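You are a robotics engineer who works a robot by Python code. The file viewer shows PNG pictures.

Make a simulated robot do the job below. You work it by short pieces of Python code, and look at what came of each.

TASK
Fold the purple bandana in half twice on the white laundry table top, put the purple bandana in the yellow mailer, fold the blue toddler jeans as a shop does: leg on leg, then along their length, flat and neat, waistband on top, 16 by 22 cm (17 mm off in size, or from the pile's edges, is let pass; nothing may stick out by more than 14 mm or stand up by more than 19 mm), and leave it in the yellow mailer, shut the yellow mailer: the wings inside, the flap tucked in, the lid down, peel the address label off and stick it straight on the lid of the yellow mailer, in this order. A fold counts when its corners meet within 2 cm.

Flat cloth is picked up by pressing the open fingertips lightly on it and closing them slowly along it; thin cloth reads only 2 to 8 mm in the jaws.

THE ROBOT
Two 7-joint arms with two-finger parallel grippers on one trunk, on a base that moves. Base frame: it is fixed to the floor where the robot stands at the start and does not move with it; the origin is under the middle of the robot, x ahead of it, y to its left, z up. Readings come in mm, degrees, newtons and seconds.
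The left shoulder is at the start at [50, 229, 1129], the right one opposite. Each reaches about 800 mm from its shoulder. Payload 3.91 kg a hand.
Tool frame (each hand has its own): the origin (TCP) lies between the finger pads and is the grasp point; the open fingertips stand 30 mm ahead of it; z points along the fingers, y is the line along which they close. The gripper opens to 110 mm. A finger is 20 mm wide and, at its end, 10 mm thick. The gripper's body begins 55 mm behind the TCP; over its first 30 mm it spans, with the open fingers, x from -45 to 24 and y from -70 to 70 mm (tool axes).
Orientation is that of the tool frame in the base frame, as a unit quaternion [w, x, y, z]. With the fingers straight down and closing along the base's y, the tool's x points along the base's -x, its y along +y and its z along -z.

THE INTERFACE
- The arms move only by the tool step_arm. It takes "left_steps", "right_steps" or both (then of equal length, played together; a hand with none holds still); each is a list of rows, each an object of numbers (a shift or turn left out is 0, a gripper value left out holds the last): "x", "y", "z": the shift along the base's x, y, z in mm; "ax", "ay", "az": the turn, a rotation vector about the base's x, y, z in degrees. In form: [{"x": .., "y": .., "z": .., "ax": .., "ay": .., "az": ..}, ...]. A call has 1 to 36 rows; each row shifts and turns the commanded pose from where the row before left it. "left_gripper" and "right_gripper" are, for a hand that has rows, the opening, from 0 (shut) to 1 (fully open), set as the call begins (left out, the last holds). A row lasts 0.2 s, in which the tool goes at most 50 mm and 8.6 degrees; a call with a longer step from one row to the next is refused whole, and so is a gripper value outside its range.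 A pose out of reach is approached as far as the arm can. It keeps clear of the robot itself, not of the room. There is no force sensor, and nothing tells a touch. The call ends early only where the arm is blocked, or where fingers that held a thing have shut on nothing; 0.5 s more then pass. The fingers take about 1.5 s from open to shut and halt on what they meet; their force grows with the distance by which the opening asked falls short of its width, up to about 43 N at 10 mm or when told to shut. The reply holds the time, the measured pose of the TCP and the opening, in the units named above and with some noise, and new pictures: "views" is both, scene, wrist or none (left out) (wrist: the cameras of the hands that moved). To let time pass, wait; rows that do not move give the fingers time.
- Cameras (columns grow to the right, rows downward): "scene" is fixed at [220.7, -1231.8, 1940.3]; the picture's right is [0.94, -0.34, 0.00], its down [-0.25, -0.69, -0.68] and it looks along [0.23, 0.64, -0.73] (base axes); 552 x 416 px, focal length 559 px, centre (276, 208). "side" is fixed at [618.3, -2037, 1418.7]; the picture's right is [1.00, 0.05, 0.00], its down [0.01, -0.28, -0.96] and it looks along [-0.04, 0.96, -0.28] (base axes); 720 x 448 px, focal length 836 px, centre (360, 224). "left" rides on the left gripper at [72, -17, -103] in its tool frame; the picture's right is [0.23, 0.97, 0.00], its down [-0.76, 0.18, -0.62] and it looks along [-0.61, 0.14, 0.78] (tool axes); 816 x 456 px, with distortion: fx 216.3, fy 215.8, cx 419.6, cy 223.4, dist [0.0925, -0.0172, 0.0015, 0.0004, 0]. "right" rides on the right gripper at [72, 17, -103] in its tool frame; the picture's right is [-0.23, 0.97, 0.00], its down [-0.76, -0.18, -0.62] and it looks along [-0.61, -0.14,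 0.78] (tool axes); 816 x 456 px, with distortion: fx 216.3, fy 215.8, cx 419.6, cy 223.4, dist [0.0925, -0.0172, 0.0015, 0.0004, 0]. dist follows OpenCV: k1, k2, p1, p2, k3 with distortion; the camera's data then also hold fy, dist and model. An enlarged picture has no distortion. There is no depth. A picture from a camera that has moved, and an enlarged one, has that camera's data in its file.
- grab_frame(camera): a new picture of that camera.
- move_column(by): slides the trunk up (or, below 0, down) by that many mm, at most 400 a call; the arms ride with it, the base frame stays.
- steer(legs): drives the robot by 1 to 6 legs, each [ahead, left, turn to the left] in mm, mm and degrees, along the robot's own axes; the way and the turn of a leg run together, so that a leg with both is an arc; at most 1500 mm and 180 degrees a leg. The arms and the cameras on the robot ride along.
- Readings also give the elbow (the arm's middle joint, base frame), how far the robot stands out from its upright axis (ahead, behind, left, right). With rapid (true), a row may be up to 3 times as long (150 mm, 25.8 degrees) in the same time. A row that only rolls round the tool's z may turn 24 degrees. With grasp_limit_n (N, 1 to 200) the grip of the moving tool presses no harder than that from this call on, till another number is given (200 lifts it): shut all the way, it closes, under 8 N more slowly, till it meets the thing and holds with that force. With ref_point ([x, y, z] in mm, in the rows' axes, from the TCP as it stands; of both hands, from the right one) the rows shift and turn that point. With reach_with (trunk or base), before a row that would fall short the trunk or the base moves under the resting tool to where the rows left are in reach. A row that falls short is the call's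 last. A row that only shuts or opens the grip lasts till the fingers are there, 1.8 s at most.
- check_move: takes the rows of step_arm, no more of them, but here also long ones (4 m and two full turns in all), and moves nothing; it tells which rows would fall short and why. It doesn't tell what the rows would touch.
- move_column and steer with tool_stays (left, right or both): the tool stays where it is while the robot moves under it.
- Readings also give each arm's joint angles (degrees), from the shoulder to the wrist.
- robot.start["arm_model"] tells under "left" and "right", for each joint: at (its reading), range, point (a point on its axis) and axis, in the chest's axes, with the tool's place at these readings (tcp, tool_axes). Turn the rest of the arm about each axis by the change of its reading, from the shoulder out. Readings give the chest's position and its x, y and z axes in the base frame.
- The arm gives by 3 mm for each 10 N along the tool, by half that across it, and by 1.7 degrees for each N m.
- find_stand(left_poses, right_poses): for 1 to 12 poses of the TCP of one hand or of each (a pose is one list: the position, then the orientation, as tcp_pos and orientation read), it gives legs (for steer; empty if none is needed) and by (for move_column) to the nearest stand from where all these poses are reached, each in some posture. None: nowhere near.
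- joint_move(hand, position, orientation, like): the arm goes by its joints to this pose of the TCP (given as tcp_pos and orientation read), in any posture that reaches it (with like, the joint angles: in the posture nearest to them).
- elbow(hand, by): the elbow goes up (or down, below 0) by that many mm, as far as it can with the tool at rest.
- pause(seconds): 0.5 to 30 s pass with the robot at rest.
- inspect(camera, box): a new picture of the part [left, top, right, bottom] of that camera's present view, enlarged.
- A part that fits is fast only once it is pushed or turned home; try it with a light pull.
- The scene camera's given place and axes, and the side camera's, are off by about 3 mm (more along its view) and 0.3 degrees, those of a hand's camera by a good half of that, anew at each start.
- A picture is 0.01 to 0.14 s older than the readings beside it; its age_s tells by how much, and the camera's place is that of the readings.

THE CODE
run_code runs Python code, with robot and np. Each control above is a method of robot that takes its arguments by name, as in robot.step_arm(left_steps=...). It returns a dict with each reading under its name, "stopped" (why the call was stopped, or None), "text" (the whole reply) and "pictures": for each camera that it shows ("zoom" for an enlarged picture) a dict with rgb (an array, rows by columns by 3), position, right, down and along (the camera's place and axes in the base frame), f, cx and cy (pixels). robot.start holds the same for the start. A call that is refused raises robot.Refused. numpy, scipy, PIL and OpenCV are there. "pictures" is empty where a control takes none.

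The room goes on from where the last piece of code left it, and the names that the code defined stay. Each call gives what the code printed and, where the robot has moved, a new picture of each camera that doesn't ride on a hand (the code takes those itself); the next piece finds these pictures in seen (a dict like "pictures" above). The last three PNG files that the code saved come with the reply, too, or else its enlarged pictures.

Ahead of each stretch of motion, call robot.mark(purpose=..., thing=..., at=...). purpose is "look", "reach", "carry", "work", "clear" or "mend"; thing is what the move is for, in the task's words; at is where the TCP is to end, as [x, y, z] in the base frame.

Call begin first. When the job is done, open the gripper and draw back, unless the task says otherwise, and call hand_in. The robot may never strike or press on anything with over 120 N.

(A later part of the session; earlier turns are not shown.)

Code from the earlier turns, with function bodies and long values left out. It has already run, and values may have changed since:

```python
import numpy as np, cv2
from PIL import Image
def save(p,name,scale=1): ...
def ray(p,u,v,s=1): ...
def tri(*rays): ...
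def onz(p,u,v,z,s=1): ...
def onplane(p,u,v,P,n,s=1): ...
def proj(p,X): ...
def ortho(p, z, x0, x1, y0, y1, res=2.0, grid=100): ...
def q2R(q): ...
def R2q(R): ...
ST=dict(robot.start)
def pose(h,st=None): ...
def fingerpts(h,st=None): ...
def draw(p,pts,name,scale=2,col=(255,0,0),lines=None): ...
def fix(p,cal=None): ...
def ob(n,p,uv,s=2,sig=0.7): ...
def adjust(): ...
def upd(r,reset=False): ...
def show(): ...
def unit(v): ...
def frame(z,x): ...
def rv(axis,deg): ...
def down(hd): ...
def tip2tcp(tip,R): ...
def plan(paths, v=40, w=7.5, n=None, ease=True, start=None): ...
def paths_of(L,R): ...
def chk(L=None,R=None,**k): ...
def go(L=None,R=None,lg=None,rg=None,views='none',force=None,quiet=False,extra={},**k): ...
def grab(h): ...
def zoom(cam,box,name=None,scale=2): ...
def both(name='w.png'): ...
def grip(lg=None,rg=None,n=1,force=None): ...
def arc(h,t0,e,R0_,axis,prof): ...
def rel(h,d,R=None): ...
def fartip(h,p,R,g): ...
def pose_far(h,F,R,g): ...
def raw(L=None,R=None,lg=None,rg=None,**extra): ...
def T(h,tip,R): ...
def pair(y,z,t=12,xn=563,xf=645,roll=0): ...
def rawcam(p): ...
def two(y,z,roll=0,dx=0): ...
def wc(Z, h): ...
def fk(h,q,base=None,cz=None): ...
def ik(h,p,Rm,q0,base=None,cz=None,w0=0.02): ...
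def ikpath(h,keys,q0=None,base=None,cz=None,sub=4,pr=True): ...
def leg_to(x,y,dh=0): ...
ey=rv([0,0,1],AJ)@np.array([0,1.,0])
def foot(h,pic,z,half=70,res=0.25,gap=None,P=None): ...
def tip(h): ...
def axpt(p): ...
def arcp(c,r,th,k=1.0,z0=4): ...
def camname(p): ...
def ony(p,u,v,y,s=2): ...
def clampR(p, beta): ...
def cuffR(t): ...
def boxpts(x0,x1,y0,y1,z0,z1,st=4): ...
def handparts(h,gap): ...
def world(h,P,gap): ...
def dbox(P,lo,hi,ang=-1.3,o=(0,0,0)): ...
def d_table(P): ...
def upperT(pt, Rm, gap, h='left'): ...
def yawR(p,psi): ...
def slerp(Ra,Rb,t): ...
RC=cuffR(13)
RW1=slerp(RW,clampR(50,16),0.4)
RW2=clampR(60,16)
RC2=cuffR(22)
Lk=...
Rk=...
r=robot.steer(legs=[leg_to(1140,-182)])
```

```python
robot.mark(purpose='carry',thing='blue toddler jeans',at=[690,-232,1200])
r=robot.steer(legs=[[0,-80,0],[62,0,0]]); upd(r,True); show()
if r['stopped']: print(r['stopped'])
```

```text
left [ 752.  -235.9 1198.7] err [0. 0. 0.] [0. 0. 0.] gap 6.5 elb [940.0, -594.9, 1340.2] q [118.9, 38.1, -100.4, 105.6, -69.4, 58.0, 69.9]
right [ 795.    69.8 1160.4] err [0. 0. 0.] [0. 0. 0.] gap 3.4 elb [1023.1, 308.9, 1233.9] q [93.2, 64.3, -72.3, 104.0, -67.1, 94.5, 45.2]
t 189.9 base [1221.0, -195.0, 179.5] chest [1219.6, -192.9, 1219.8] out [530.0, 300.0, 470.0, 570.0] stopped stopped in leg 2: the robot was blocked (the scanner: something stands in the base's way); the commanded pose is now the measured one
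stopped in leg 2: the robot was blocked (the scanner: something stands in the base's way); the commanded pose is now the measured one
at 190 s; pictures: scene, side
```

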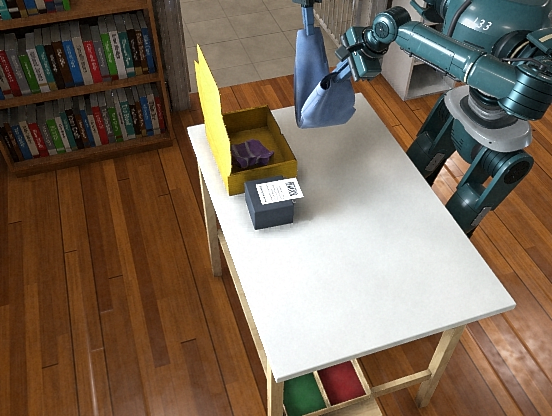

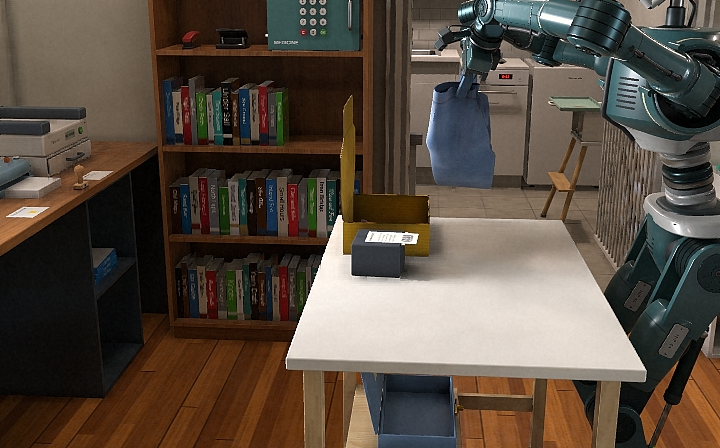

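```python
def BX(w,y): return 505+w+0.0227*y
RW3=clampR(52,16); RC3=rv(ey,10)@cuffR(22)
print(RC3[:,2])
Lk=[T('left',(660,-165,1225),slerp(RW2,RW3,0.5)),T('left',(BX(70,-105)+3,-108,1248),RW3),T('left',(BX(70,-102),-102,1245),RW3)]
Rk=[T('right',(710,35,1095),slerp(RC2,RC3,0.3)),T('right',(BX(115.5,15)+3,15,1025),slerp(RC2,RC3,0.7)),T('right',(BX(115.5,2),2,905),RC3)]
L4=T('left',(BX(70,-104),-104,1212),RW3); R4=T('right',(BX(115.5,-8),-8,808),RC3)
for cz in (1220,1260):
    print(cz)
    ikpath('left',Lk+[L4],cz=cz); ikpath('right',Rk+[R4],cz=cz)
r=chk(L=Lk+[L4],R=Rk+[R4],v=25)
```

```text
[-0.17049614 -0.37038276 -0.91309785]
1220
left [ 671. -180. 1248.] q [111.  22. -88.  77. -69.  66.  61.] err 0.0 0.0 elb [ 892. -519. 1325.]
left [ 587. -124. 1270.] q [108.  -1. -83.  33. -65.  73.  41.] err 0.0 0.0 elb [ 876. -393. 1318.]
left [ 584. -118. 1267.] q [108.  -4. -84.  30. -65.  73.  40.] err 0.0 0.0 elb [ 877. -382. 1317.]
left [ 584. -120. 1234.] q [105.   0. -84.  38. -67.  68.  43.] err 0.0 0.0 elb [ 869. -403. 1300.]
right [ 713.   48. 1130.] q [101.  53. -90.  89. -68.  83.  36.] err 0.0 0.0 elb [ 978.  273. 1257.]
right [ 629.   28. 1060.] q [ 92.  41. -91.  69. -72.  74.  26.] err 0.0 0.0 elb [ 926.  223. 1229.]
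right [627.  15. 940.] q [ 78.  39. -89.  69. -81.  61.  24.] err 0.0 0.0 elb [ 926.  215. 1166.]
right [627.   5. 843.] q [ 66.  32. -85.  58. -85.  55.  18.] err 0.0 0.0 elb [ 923.  184. 1111.]
1260
left [ 671. -180. 1248.] q [107.  24. -90.  81. -72.  62.  62.] err 0.0 0.0 elb [ 889. -527. 1345.]
left [ 587. -124. 1270.] q [104.   2. -83.  42. -69.  68.  44.] err 0.0 0.0 elb [ 868. -414. 1335.]
left [ 584. -118. 1267.] q [103.   1. -83.  39. -69.  68.  43.] err 0.0 0.0 elb [ 868. -404. 1334.]
left [ 584. -120. 1234.] q [100.   3. -84.  44. -71.  65.  44.] err 0.0 0.0 elb [ 863. -418. 1316.]
right [ 713.   48. 1130.] q [ 95.  54. -88.  90. -71.  80.  36.] err 0.0 0.0 elb [ 979.  276. 1277.]
right [ 629.   28. 1060.] q [ 87.  40. -89.  69. -75.  72.  25.] err 0.0 0.0 elb [ 926.  223. 1246.]
right [627.  15. 940.] q [ 73.  37. -87.  65. -83.  59.  21.] err 0.0 0.0 elb [ 926.  206. 1183.]
right [627.   5. 843.] q [ 62.  28. -83.  50. -85.  53.  12.] err 0.0 0.0 elb [ 923.  165. 1129.]
20 rows: every row is in reach
at 192 s; pictures: scene, side
```

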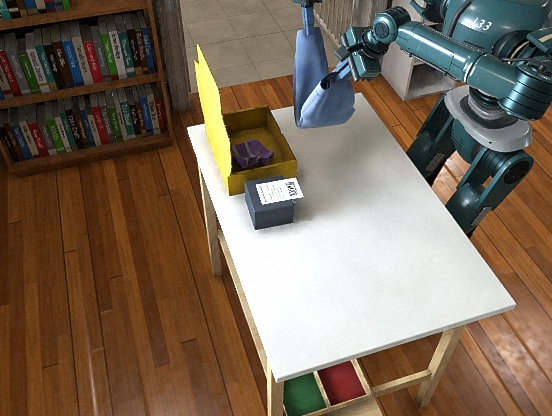

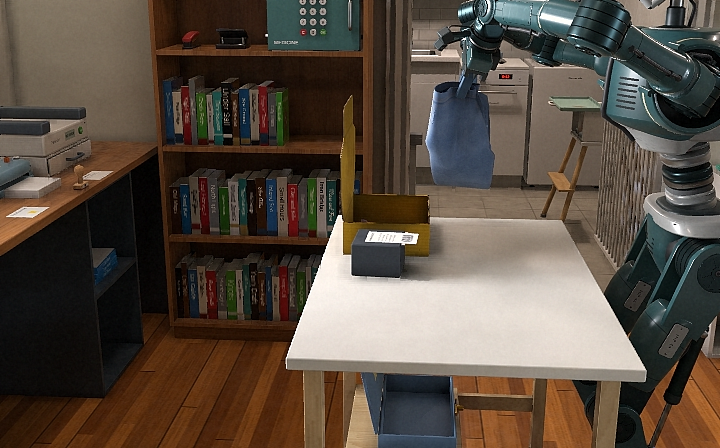

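```python
RC3=rv(ey,4)@cuffR(22)
Rk=[T('right',(710,35,1095),slerp(RC2,RC3,0.3)),T('right',(BX(115.5,15)+3,15,1025),slerp(RC2,RC3,0.7)),T('right',(BX(115.5,2),2,905),RC3)]
r=chk(L=Lk,R=Rk,v=22)
if 'every row' in r['text']:
    robot.mark(purpose='carry',thing='blue toddler jeans',at=list(map(float,Rk[-1][0])))
    go(L=Lk,R=Rk,v=22)
    a,b=both()
    S1=zoom('scene',[160,0,360,210],'z1.png',2)
    S2=zoom('side',[300,30,520,280],'z2.png',2)
```

```text
18 rows: every row is in reach
left [ 583.9 -118.5 1266.6] err [-0.1 -0.  -0.4] [-0.1 -0.   0.2] gap 6.5 elb [876.9, -385.0, 1323.1] q [109.6, -2.6, -90.0, 31.2, -58.4, 70.9, 39.8]
right [624.3  15.8 940.9] err [0.  0.9 0.6] [0.2 0.1 0.3] gap 3.4 elb [916.0, 198.0, 1149.1] q [73.9, 34.4, -79.6, 61.2, -83.6, 71.7, 22.2]
t 197.0 base [1221.0, -195.0, 179.5] chest [1219.6, -192.9, 1219.8] out [700.0, 300.0, 300.0, 450.0] stopped None
at 197 s; pictures: scene, side, w.png, z1.png, z2.png
```

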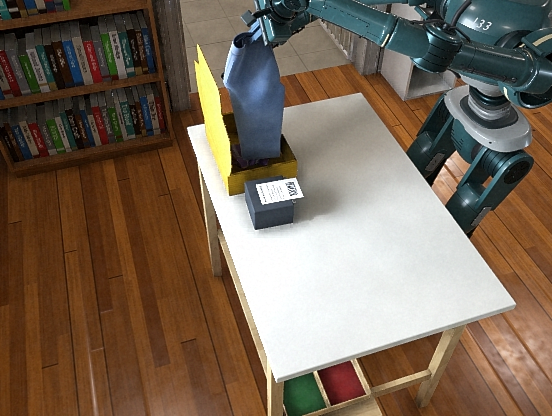

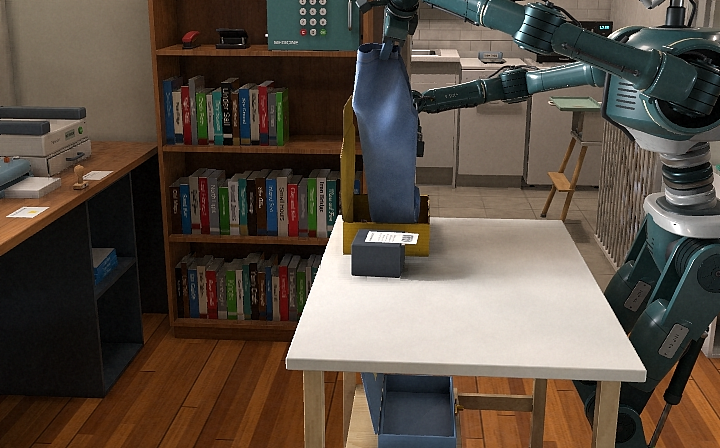

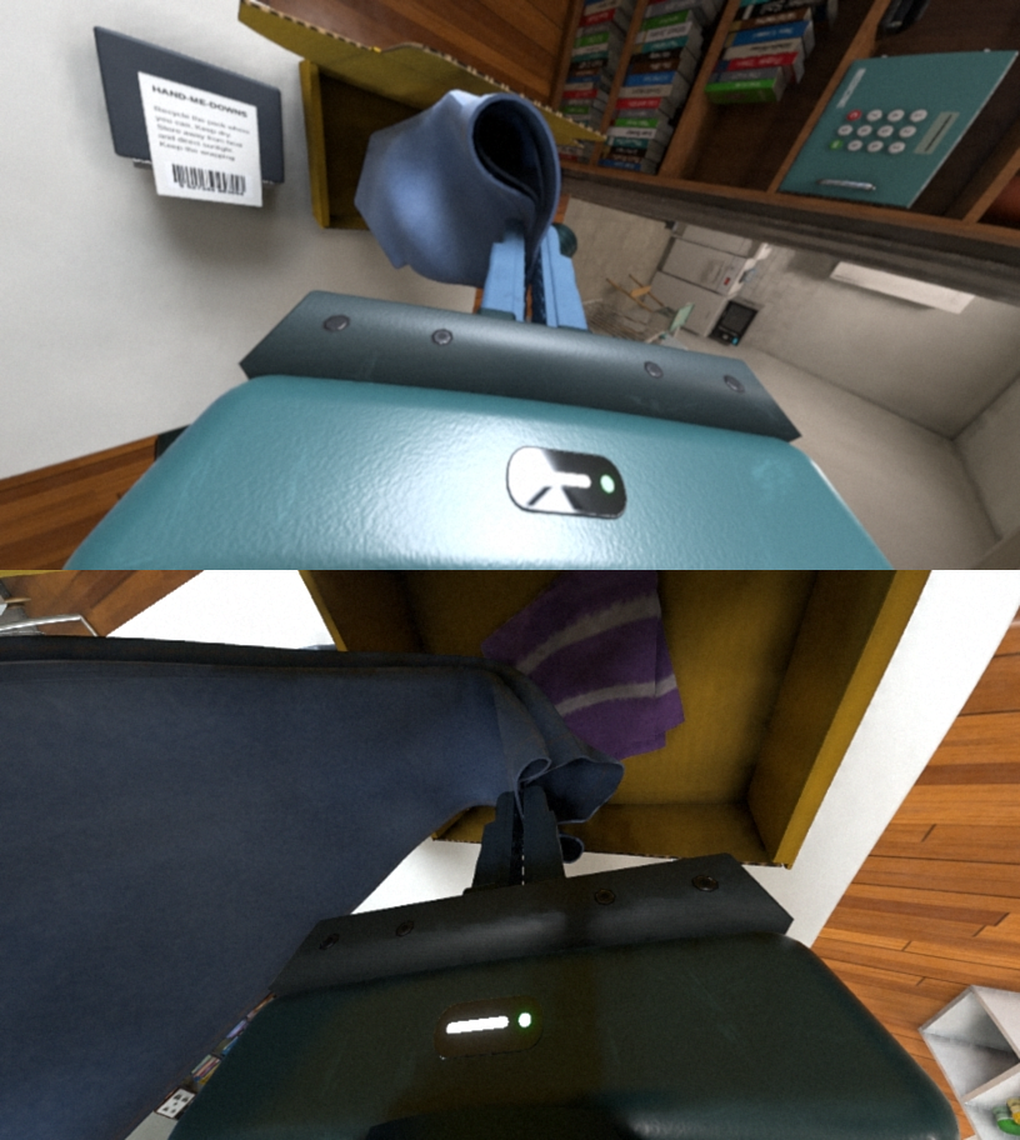

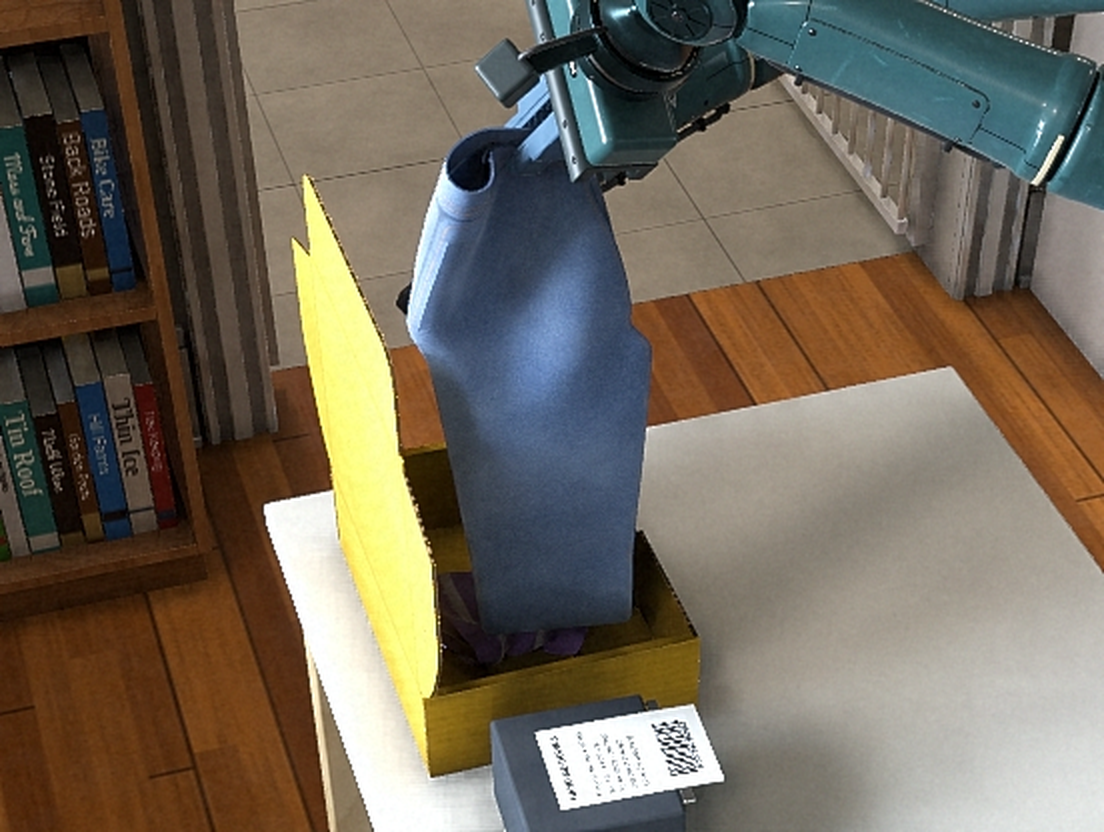

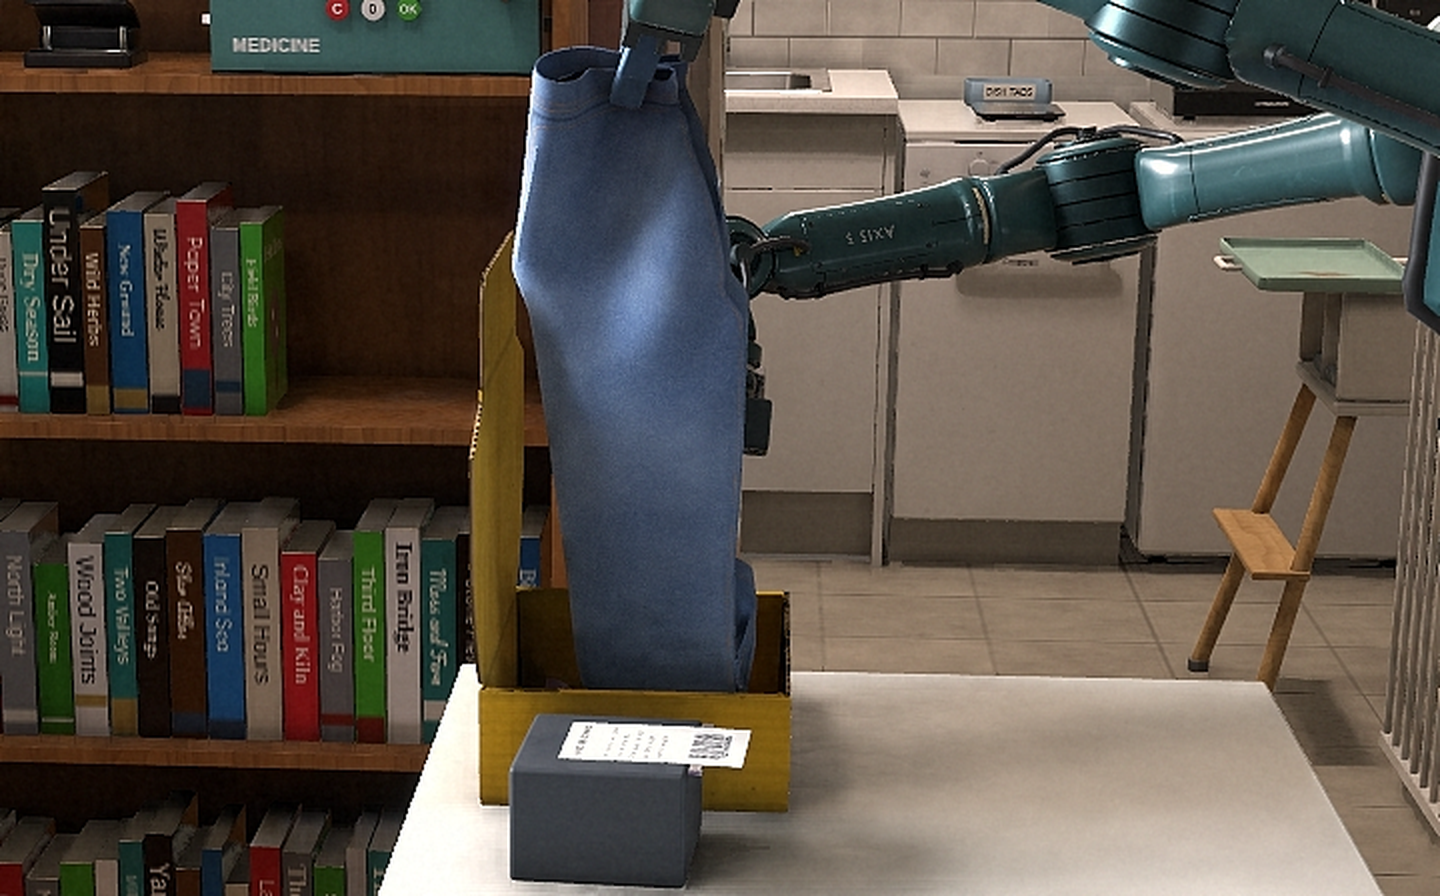

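```python
Lk=[T('left',(BX(70,-104),-104,1238),RW3),T('left',(BX(70,-106),-106,1215),RW3)]
Rk=[T('right',(BX(115.5,0),0,855),RC3),T('right',(BX(115.5,-4),-4,812),RC3)]
r=chk(L=Lk,R=Rk,v=15)
if 'every row' in r['text']:
    robot.mark(purpose='carry',thing='blue toddler jeans',at=list(map(float,Rk[-1][0])))
    go(L=Lk,R=Rk,v=15)
    a,b=both()
    S1=zoom('scene',[190,60,330,210],'z1.png',2)
    S2=zoom('side',[300,30,520,280],'z2.png',2)
```

```text
8 rows: every row is in reach
left [ 584.3 -122.5 1236.4] err [ 0.4 -0.  -0.6] [-0.1 -0.1  0.2] gap 6.5 elb [871.0, -407.1, 1310.7] q [107.1, 1.5, -91.1, 39.5, -59.8, 66.4, 42.1]
right [623.8   9.8 848.1] err [-0.3  0.9  0.8] [0.2 0.1 0.3] gap 3.4 elb [914.0, 168.2, 1107.2] q [65.9, 28.1, -80.3, 49.8, -84.3, 64.0, 14.3]
t 199.3 base [1221.0, -194.9, 179.5] chest [1219.6, -192.9, 1219.8] out [700.0, 300.0, 300.0, 420.0] stopped None
at 200 s; pictures: scene, side, w.png, z1.png, z2.png
```

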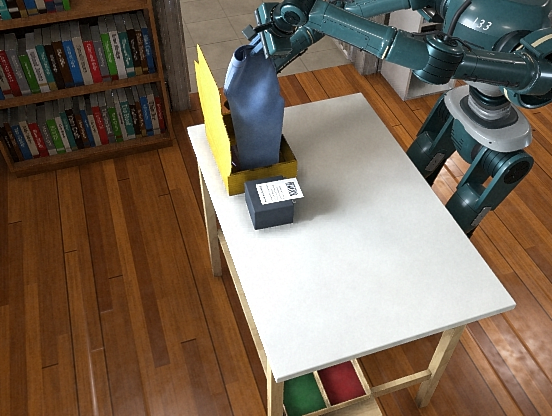

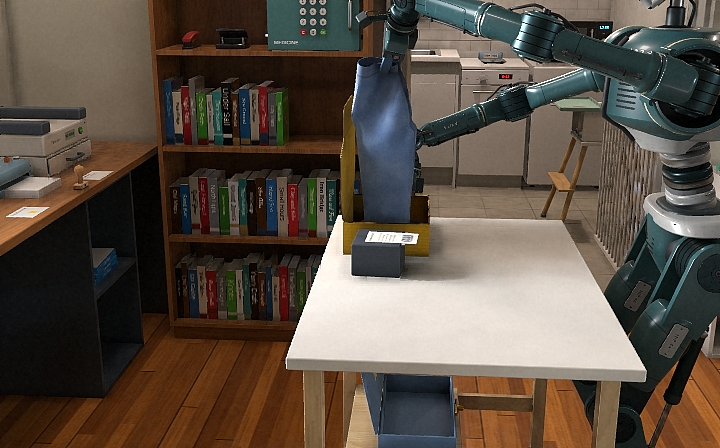

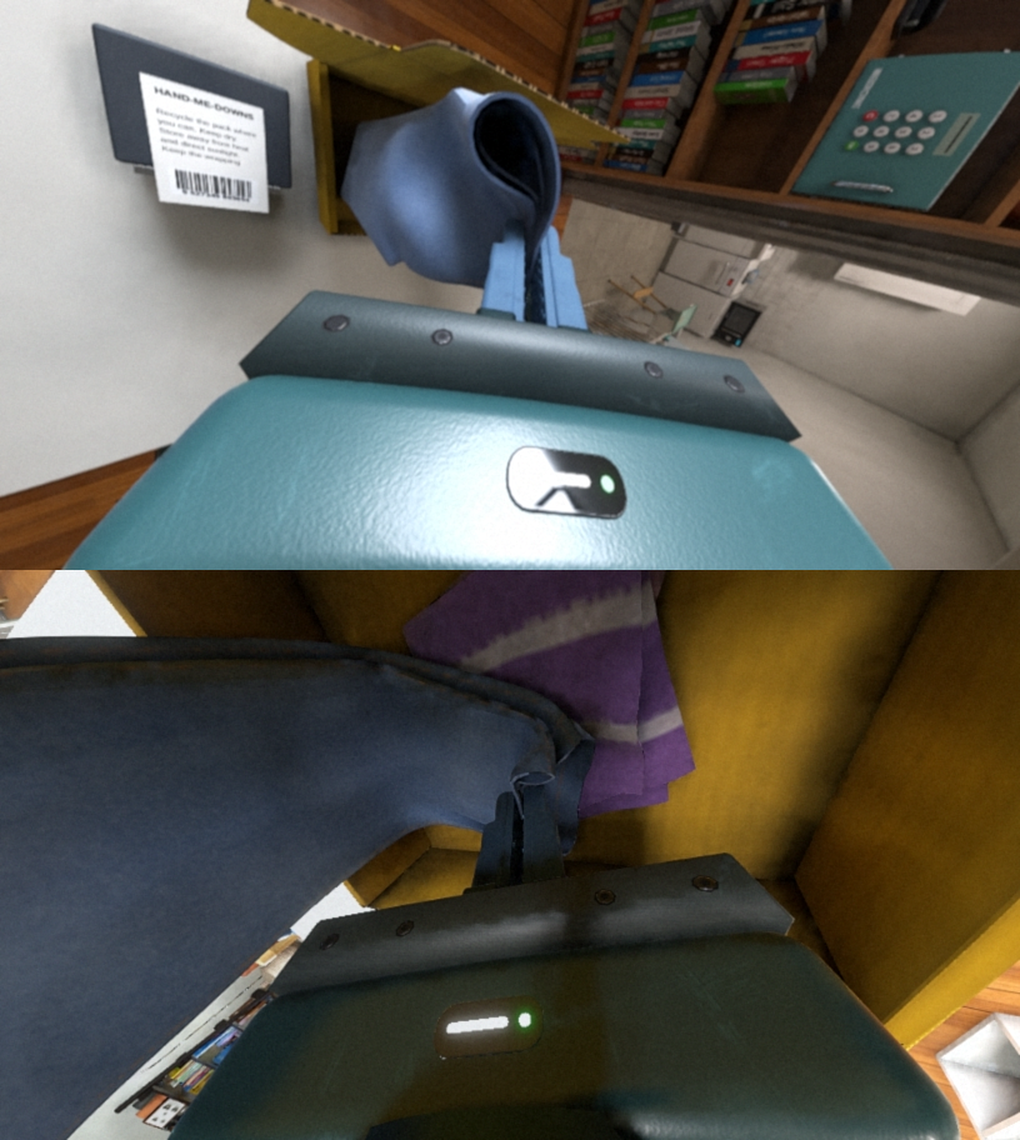

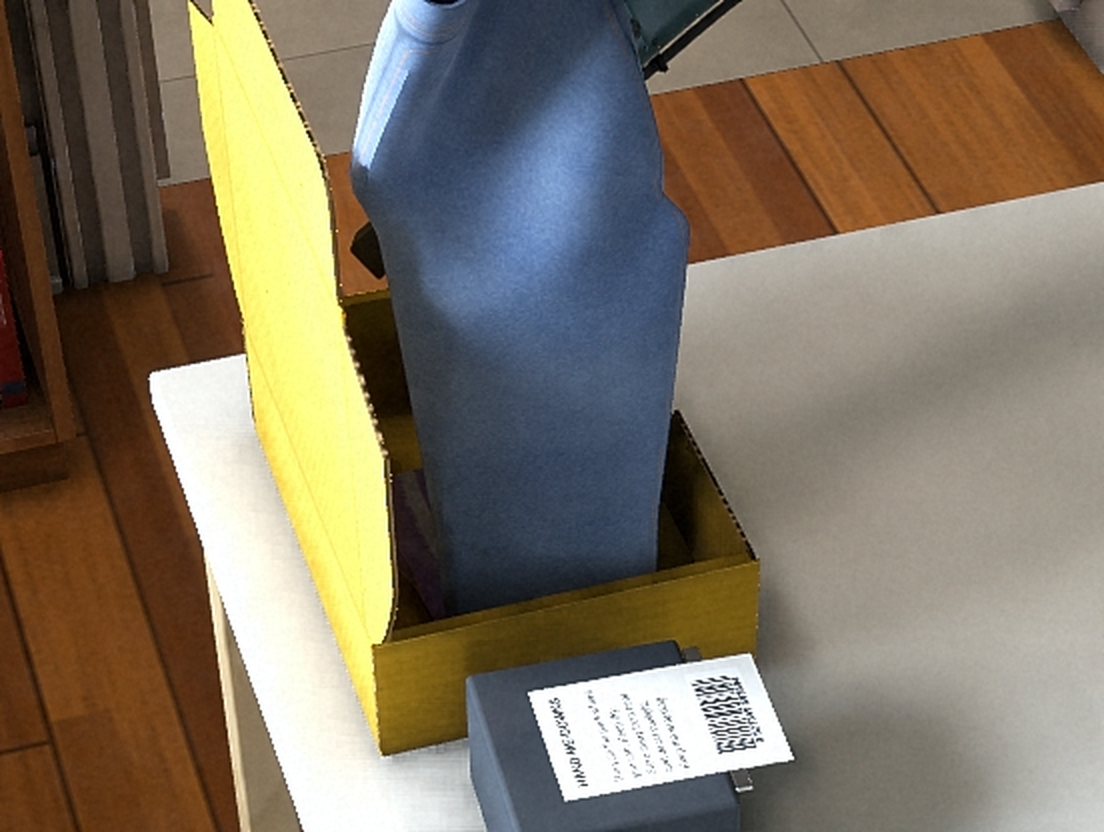

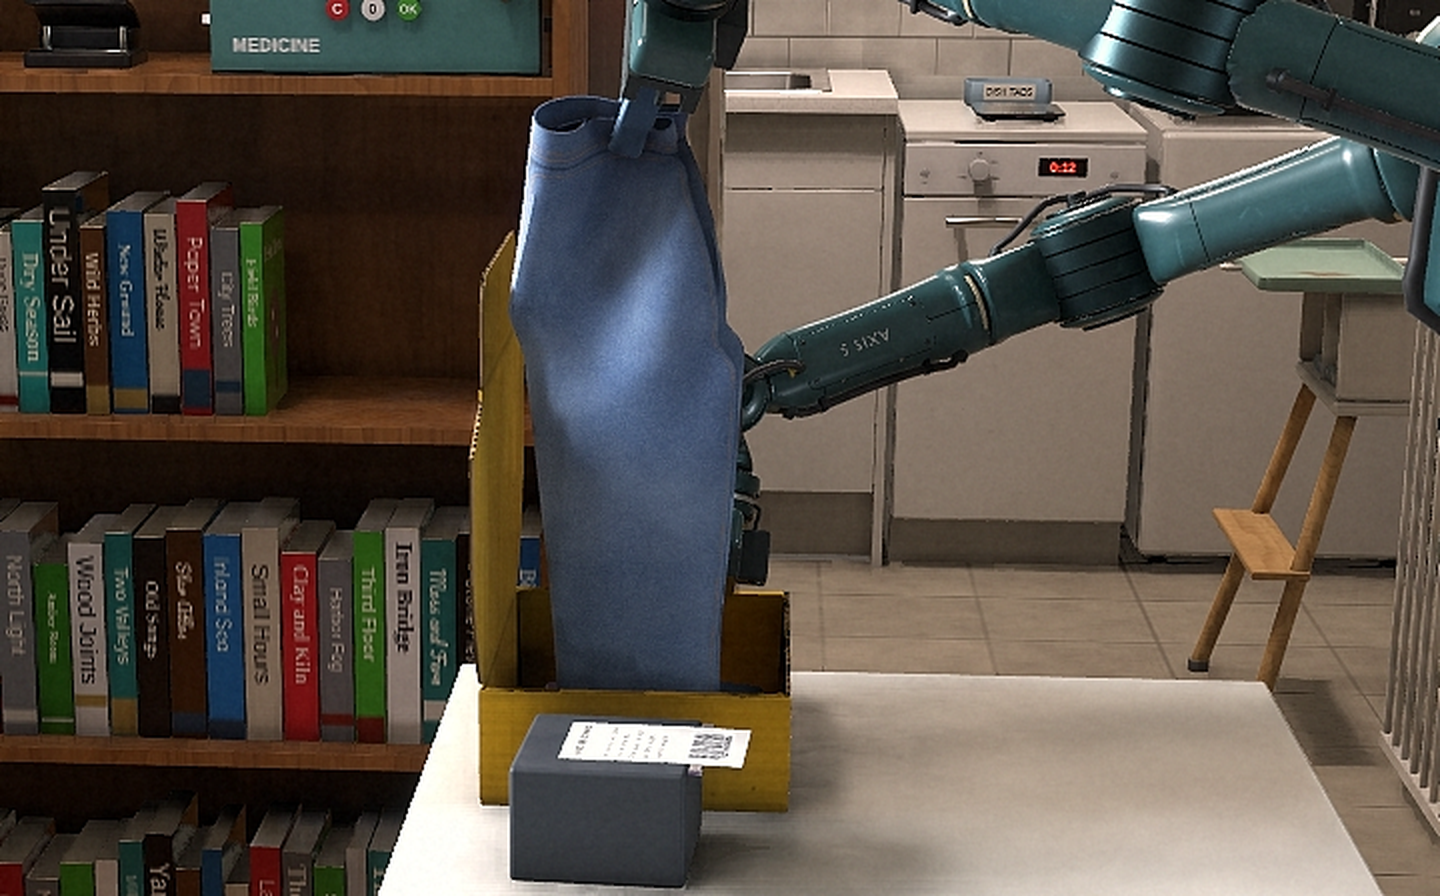

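```python
def bright(Z,name,scale=1.5,g=0.55):
    im=(255*(np.asarray(Z['rgb'])/255.)**g).astype(np.uint8); h_,w_=im.shape[:2]
    Image.fromarray(im).resize((int(w_*scale),int(h_*scale)),Image.LANCZOS).save(name)
b=zoom('right',[180,0,600,300]); bright(b,'z1.png')
for yy in (-85,-100):
    print([ony(S2,u_,v_,yy) for u_,v_ in ((558,685),(720,685),(532,420),(738,420))])
print(tri(ray(S1,350,190,2),ray(S2,511,305,2)), tri(ray(S1,688,230,2),ray(S2,743,355,2)))
print(tip('left'),tip('right'))
```

```text
[array([531., -85., 848.]), array([641., -85., 850.]), array([ 514.,  -85., 1031.]), array([ 650.,  -85., 1032.])]
[array([ 532., -100.,  852.]), array([ 641., -100.,  854.]), array([ 514., -100., 1034.]), array([ 650., -100., 1035.])]
(array([ 498.6, -101.5, 1108.4]), [2.5, 2.5]) (array([ 646.7, -146.7, 1083.5]), [5.2, 5.2])
[ 572.97903831 -106.10141129 1214.32999604] [620.08696496  -3.0238869  812.72660237]
at 200 s; pictures: z1.png
```

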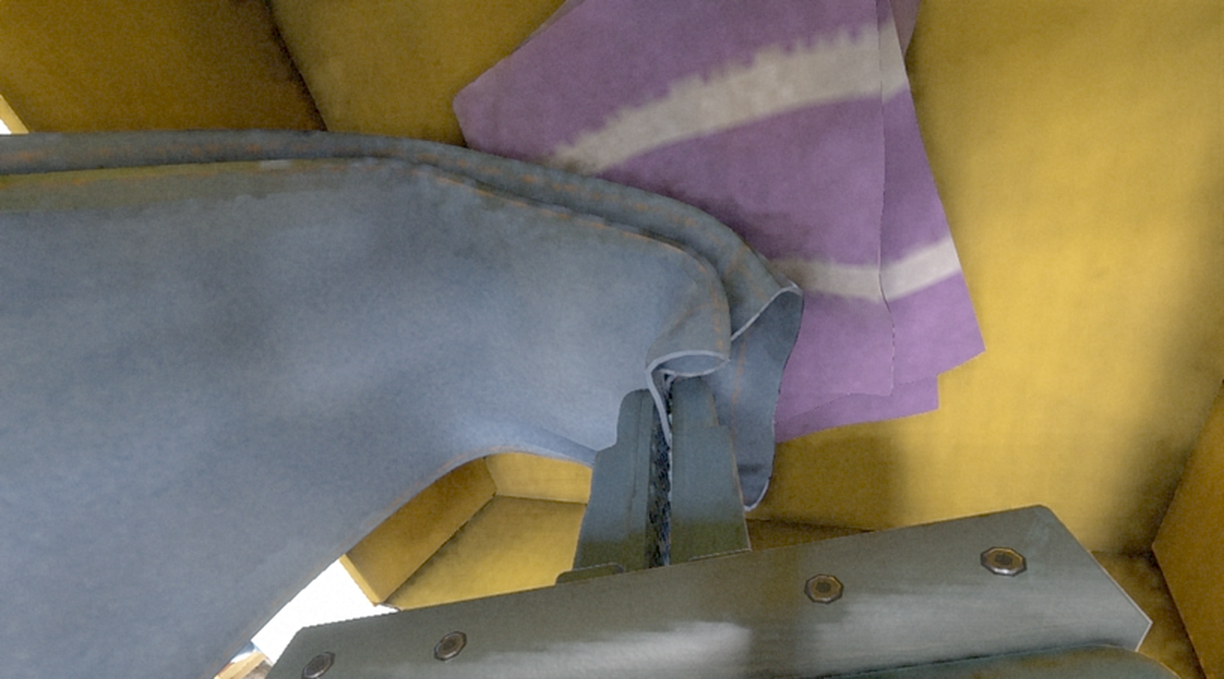

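```python
Lk=[T('left',(588,-106,1228),RW3),T('left',(602,-107,1224),RW3),T('left',(602,-108,1208),RW3)]
robot.mark(purpose='work',thing='blue toddler jeans',at=list(map(float,Lk[-1][0])))
go(L=Lk,v=10)
b=zoom('right',[180,0,600,300]); bright(b,'z3.png')
S1=zoom('scene',[190,60,330,210],'z1.png',2)
S2=zoom('side',[300,30,520,280],'z2.png',2)
```

```text
left [ 613.4 -124.1 1229.6] err [ 0.1  0.4 -0.4] [-0.1 -0.1  0.2] gap 6.5 elb [873.2, -443.9, 1316.0] q [108.2, 8.4, -92.6, 55.2, -61.9, 61.8, 50.4]
right [623.8  10.  848.1] err [-0.3  1.1  0.8] [0.  0.2 0.3] gap 3.4 elb [914.0, 168.2, 1107.2] q [65.9, 28.2, -80.3, 49.8, -84.3, 63.9, 14.3]
t 201.3 base [1221.0, -195.0, 179.5] chest [1219.6, -193.0, 1219.8] out [690.0, 300.0, 320.0, 420.0] stopped None
at 202 s; pictures: scene, side, z3.png, z1.png, z2.png
```

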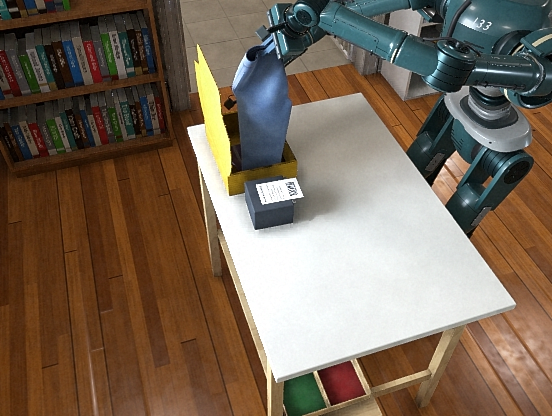

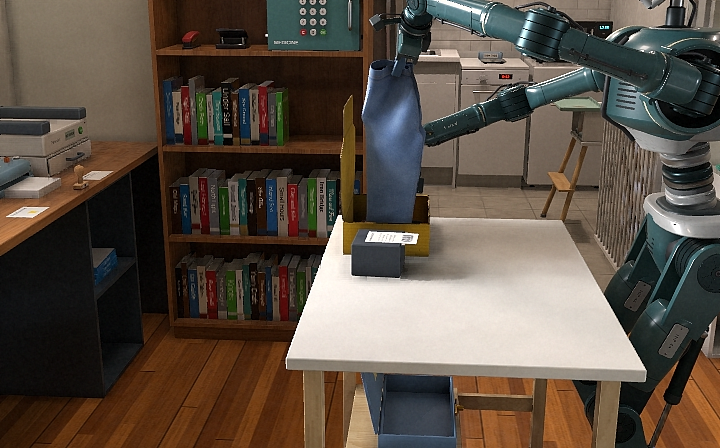

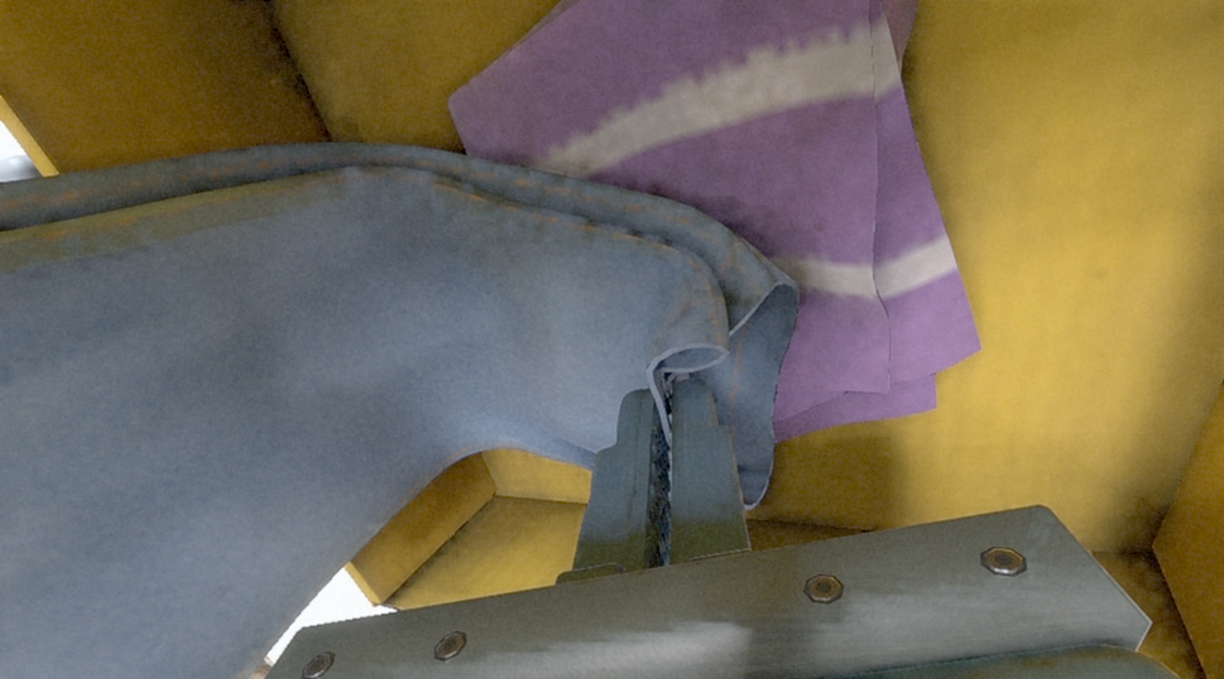

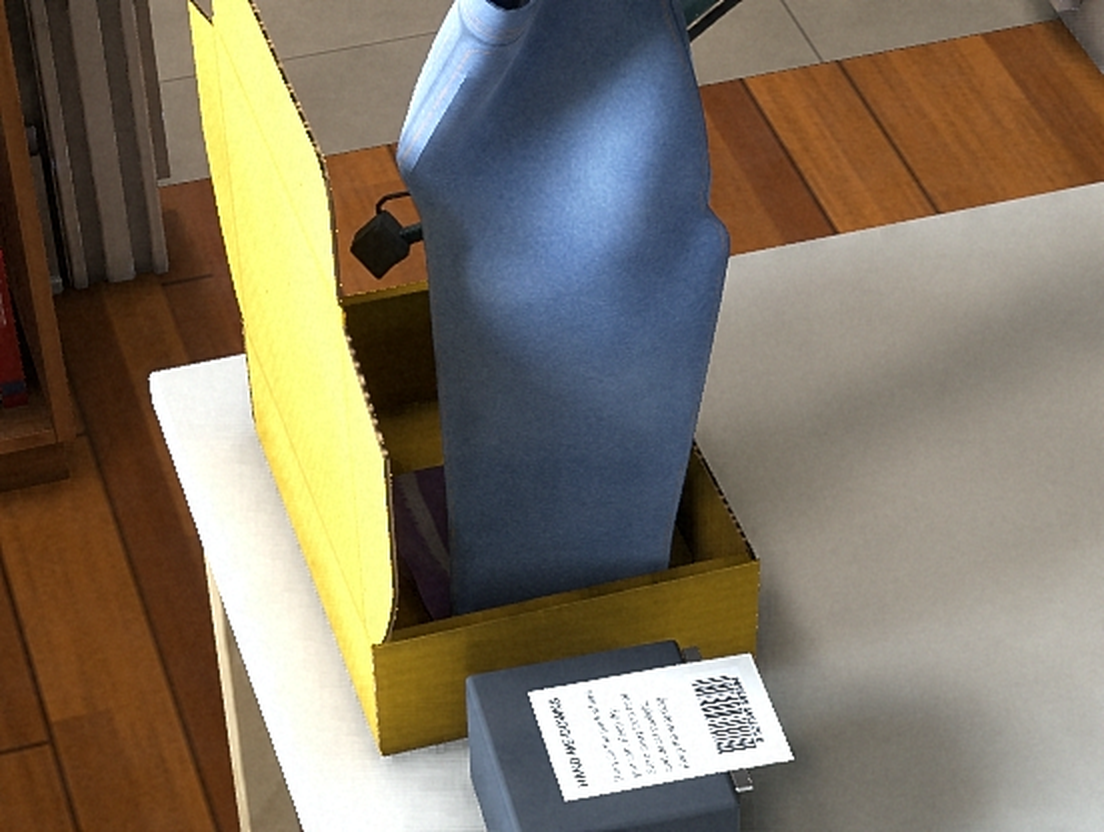

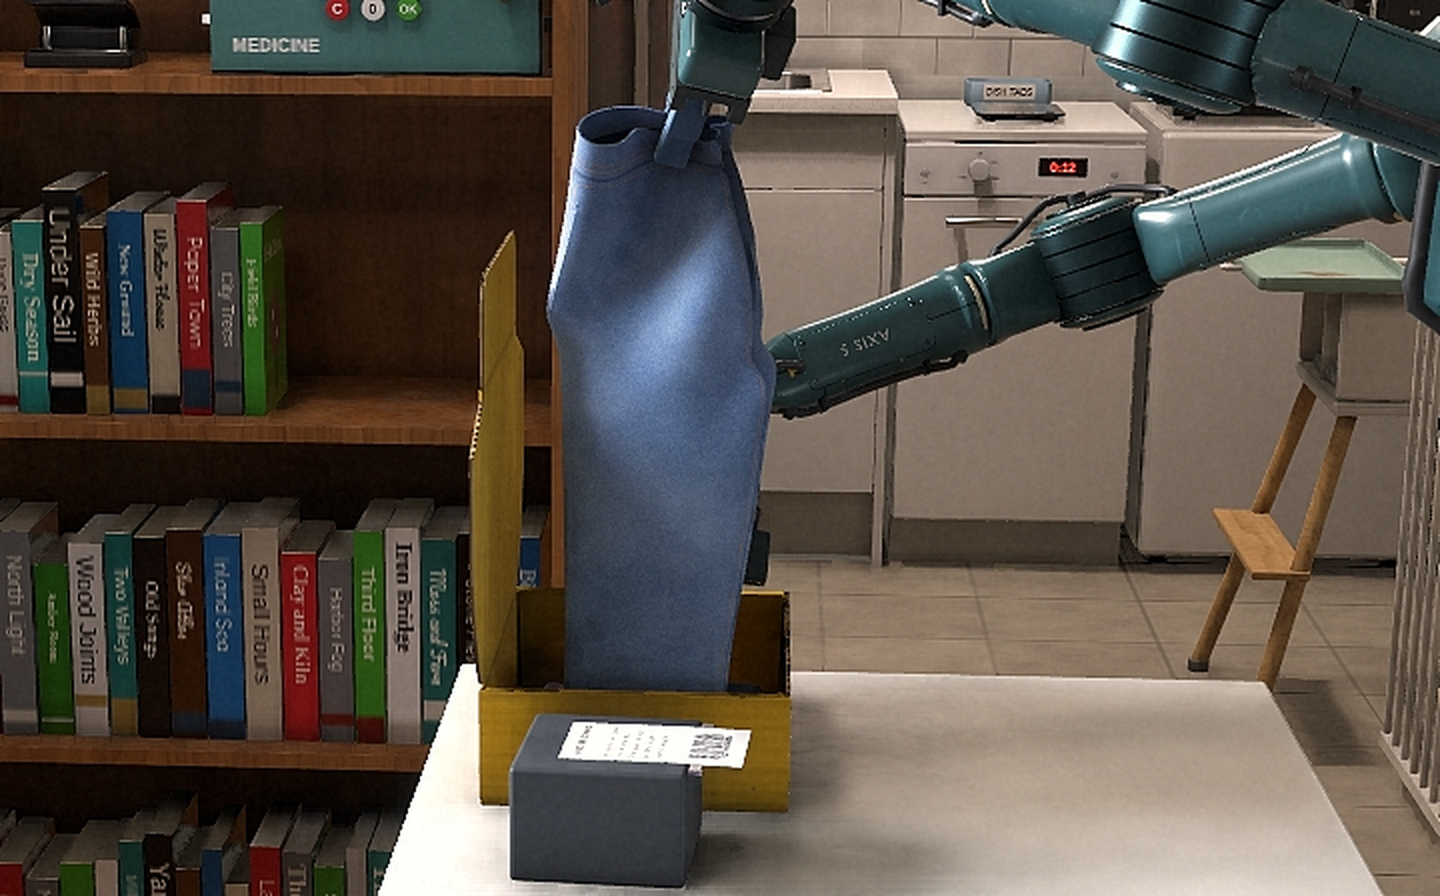

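```python
RC3=rv(ey,1)@cuffR(22)
Lk=[T('left',(600,-106,1250),RW3)]; Rk=[T('right',(617,-2,850),RC3)]
robot.mark(purpose='mend',thing='blue toddler jeans',at=list(map(float,Lk[-1][0])))
go(L=Lk,R=Rk,v=14)
b=zoom('right',[180,0,600,300]); bright(b,'z3.png')
S1=zoom('scene',[190,60,330,210],'z1.png',2)
S2=zoom('side',[300,30,520,280],'z2.png',2)
```

```text
left [ 611.3 -122.3 1271.9] err [-0.   0.2 -0.1] [-0.1 -0.1  0.2] gap 6.5 elb [878.1, -425.9, 1332.9] q [111.4, 4.9, -90.5, 47.4, -60.0, 67.4, 48.3]
right [619.2  12.  886.5] err [-0.1  1.1  1.1] [-0.2  0.   0.1] gap 3.4 elb [905.8, 167.0, 1125.1] q [69.8, 28.0, -79.7, 49.0, -82.5, 70.7, 15.7]
t 203.7 base [1221.0, -195.0, 179.5] chest [1219.6, -192.9, 1219.8] out [700.0, 300.0, 300.0, 420.0] stopped None
at 204 s; pictures: scene, side, z3.png, z1.png, z2.png
```

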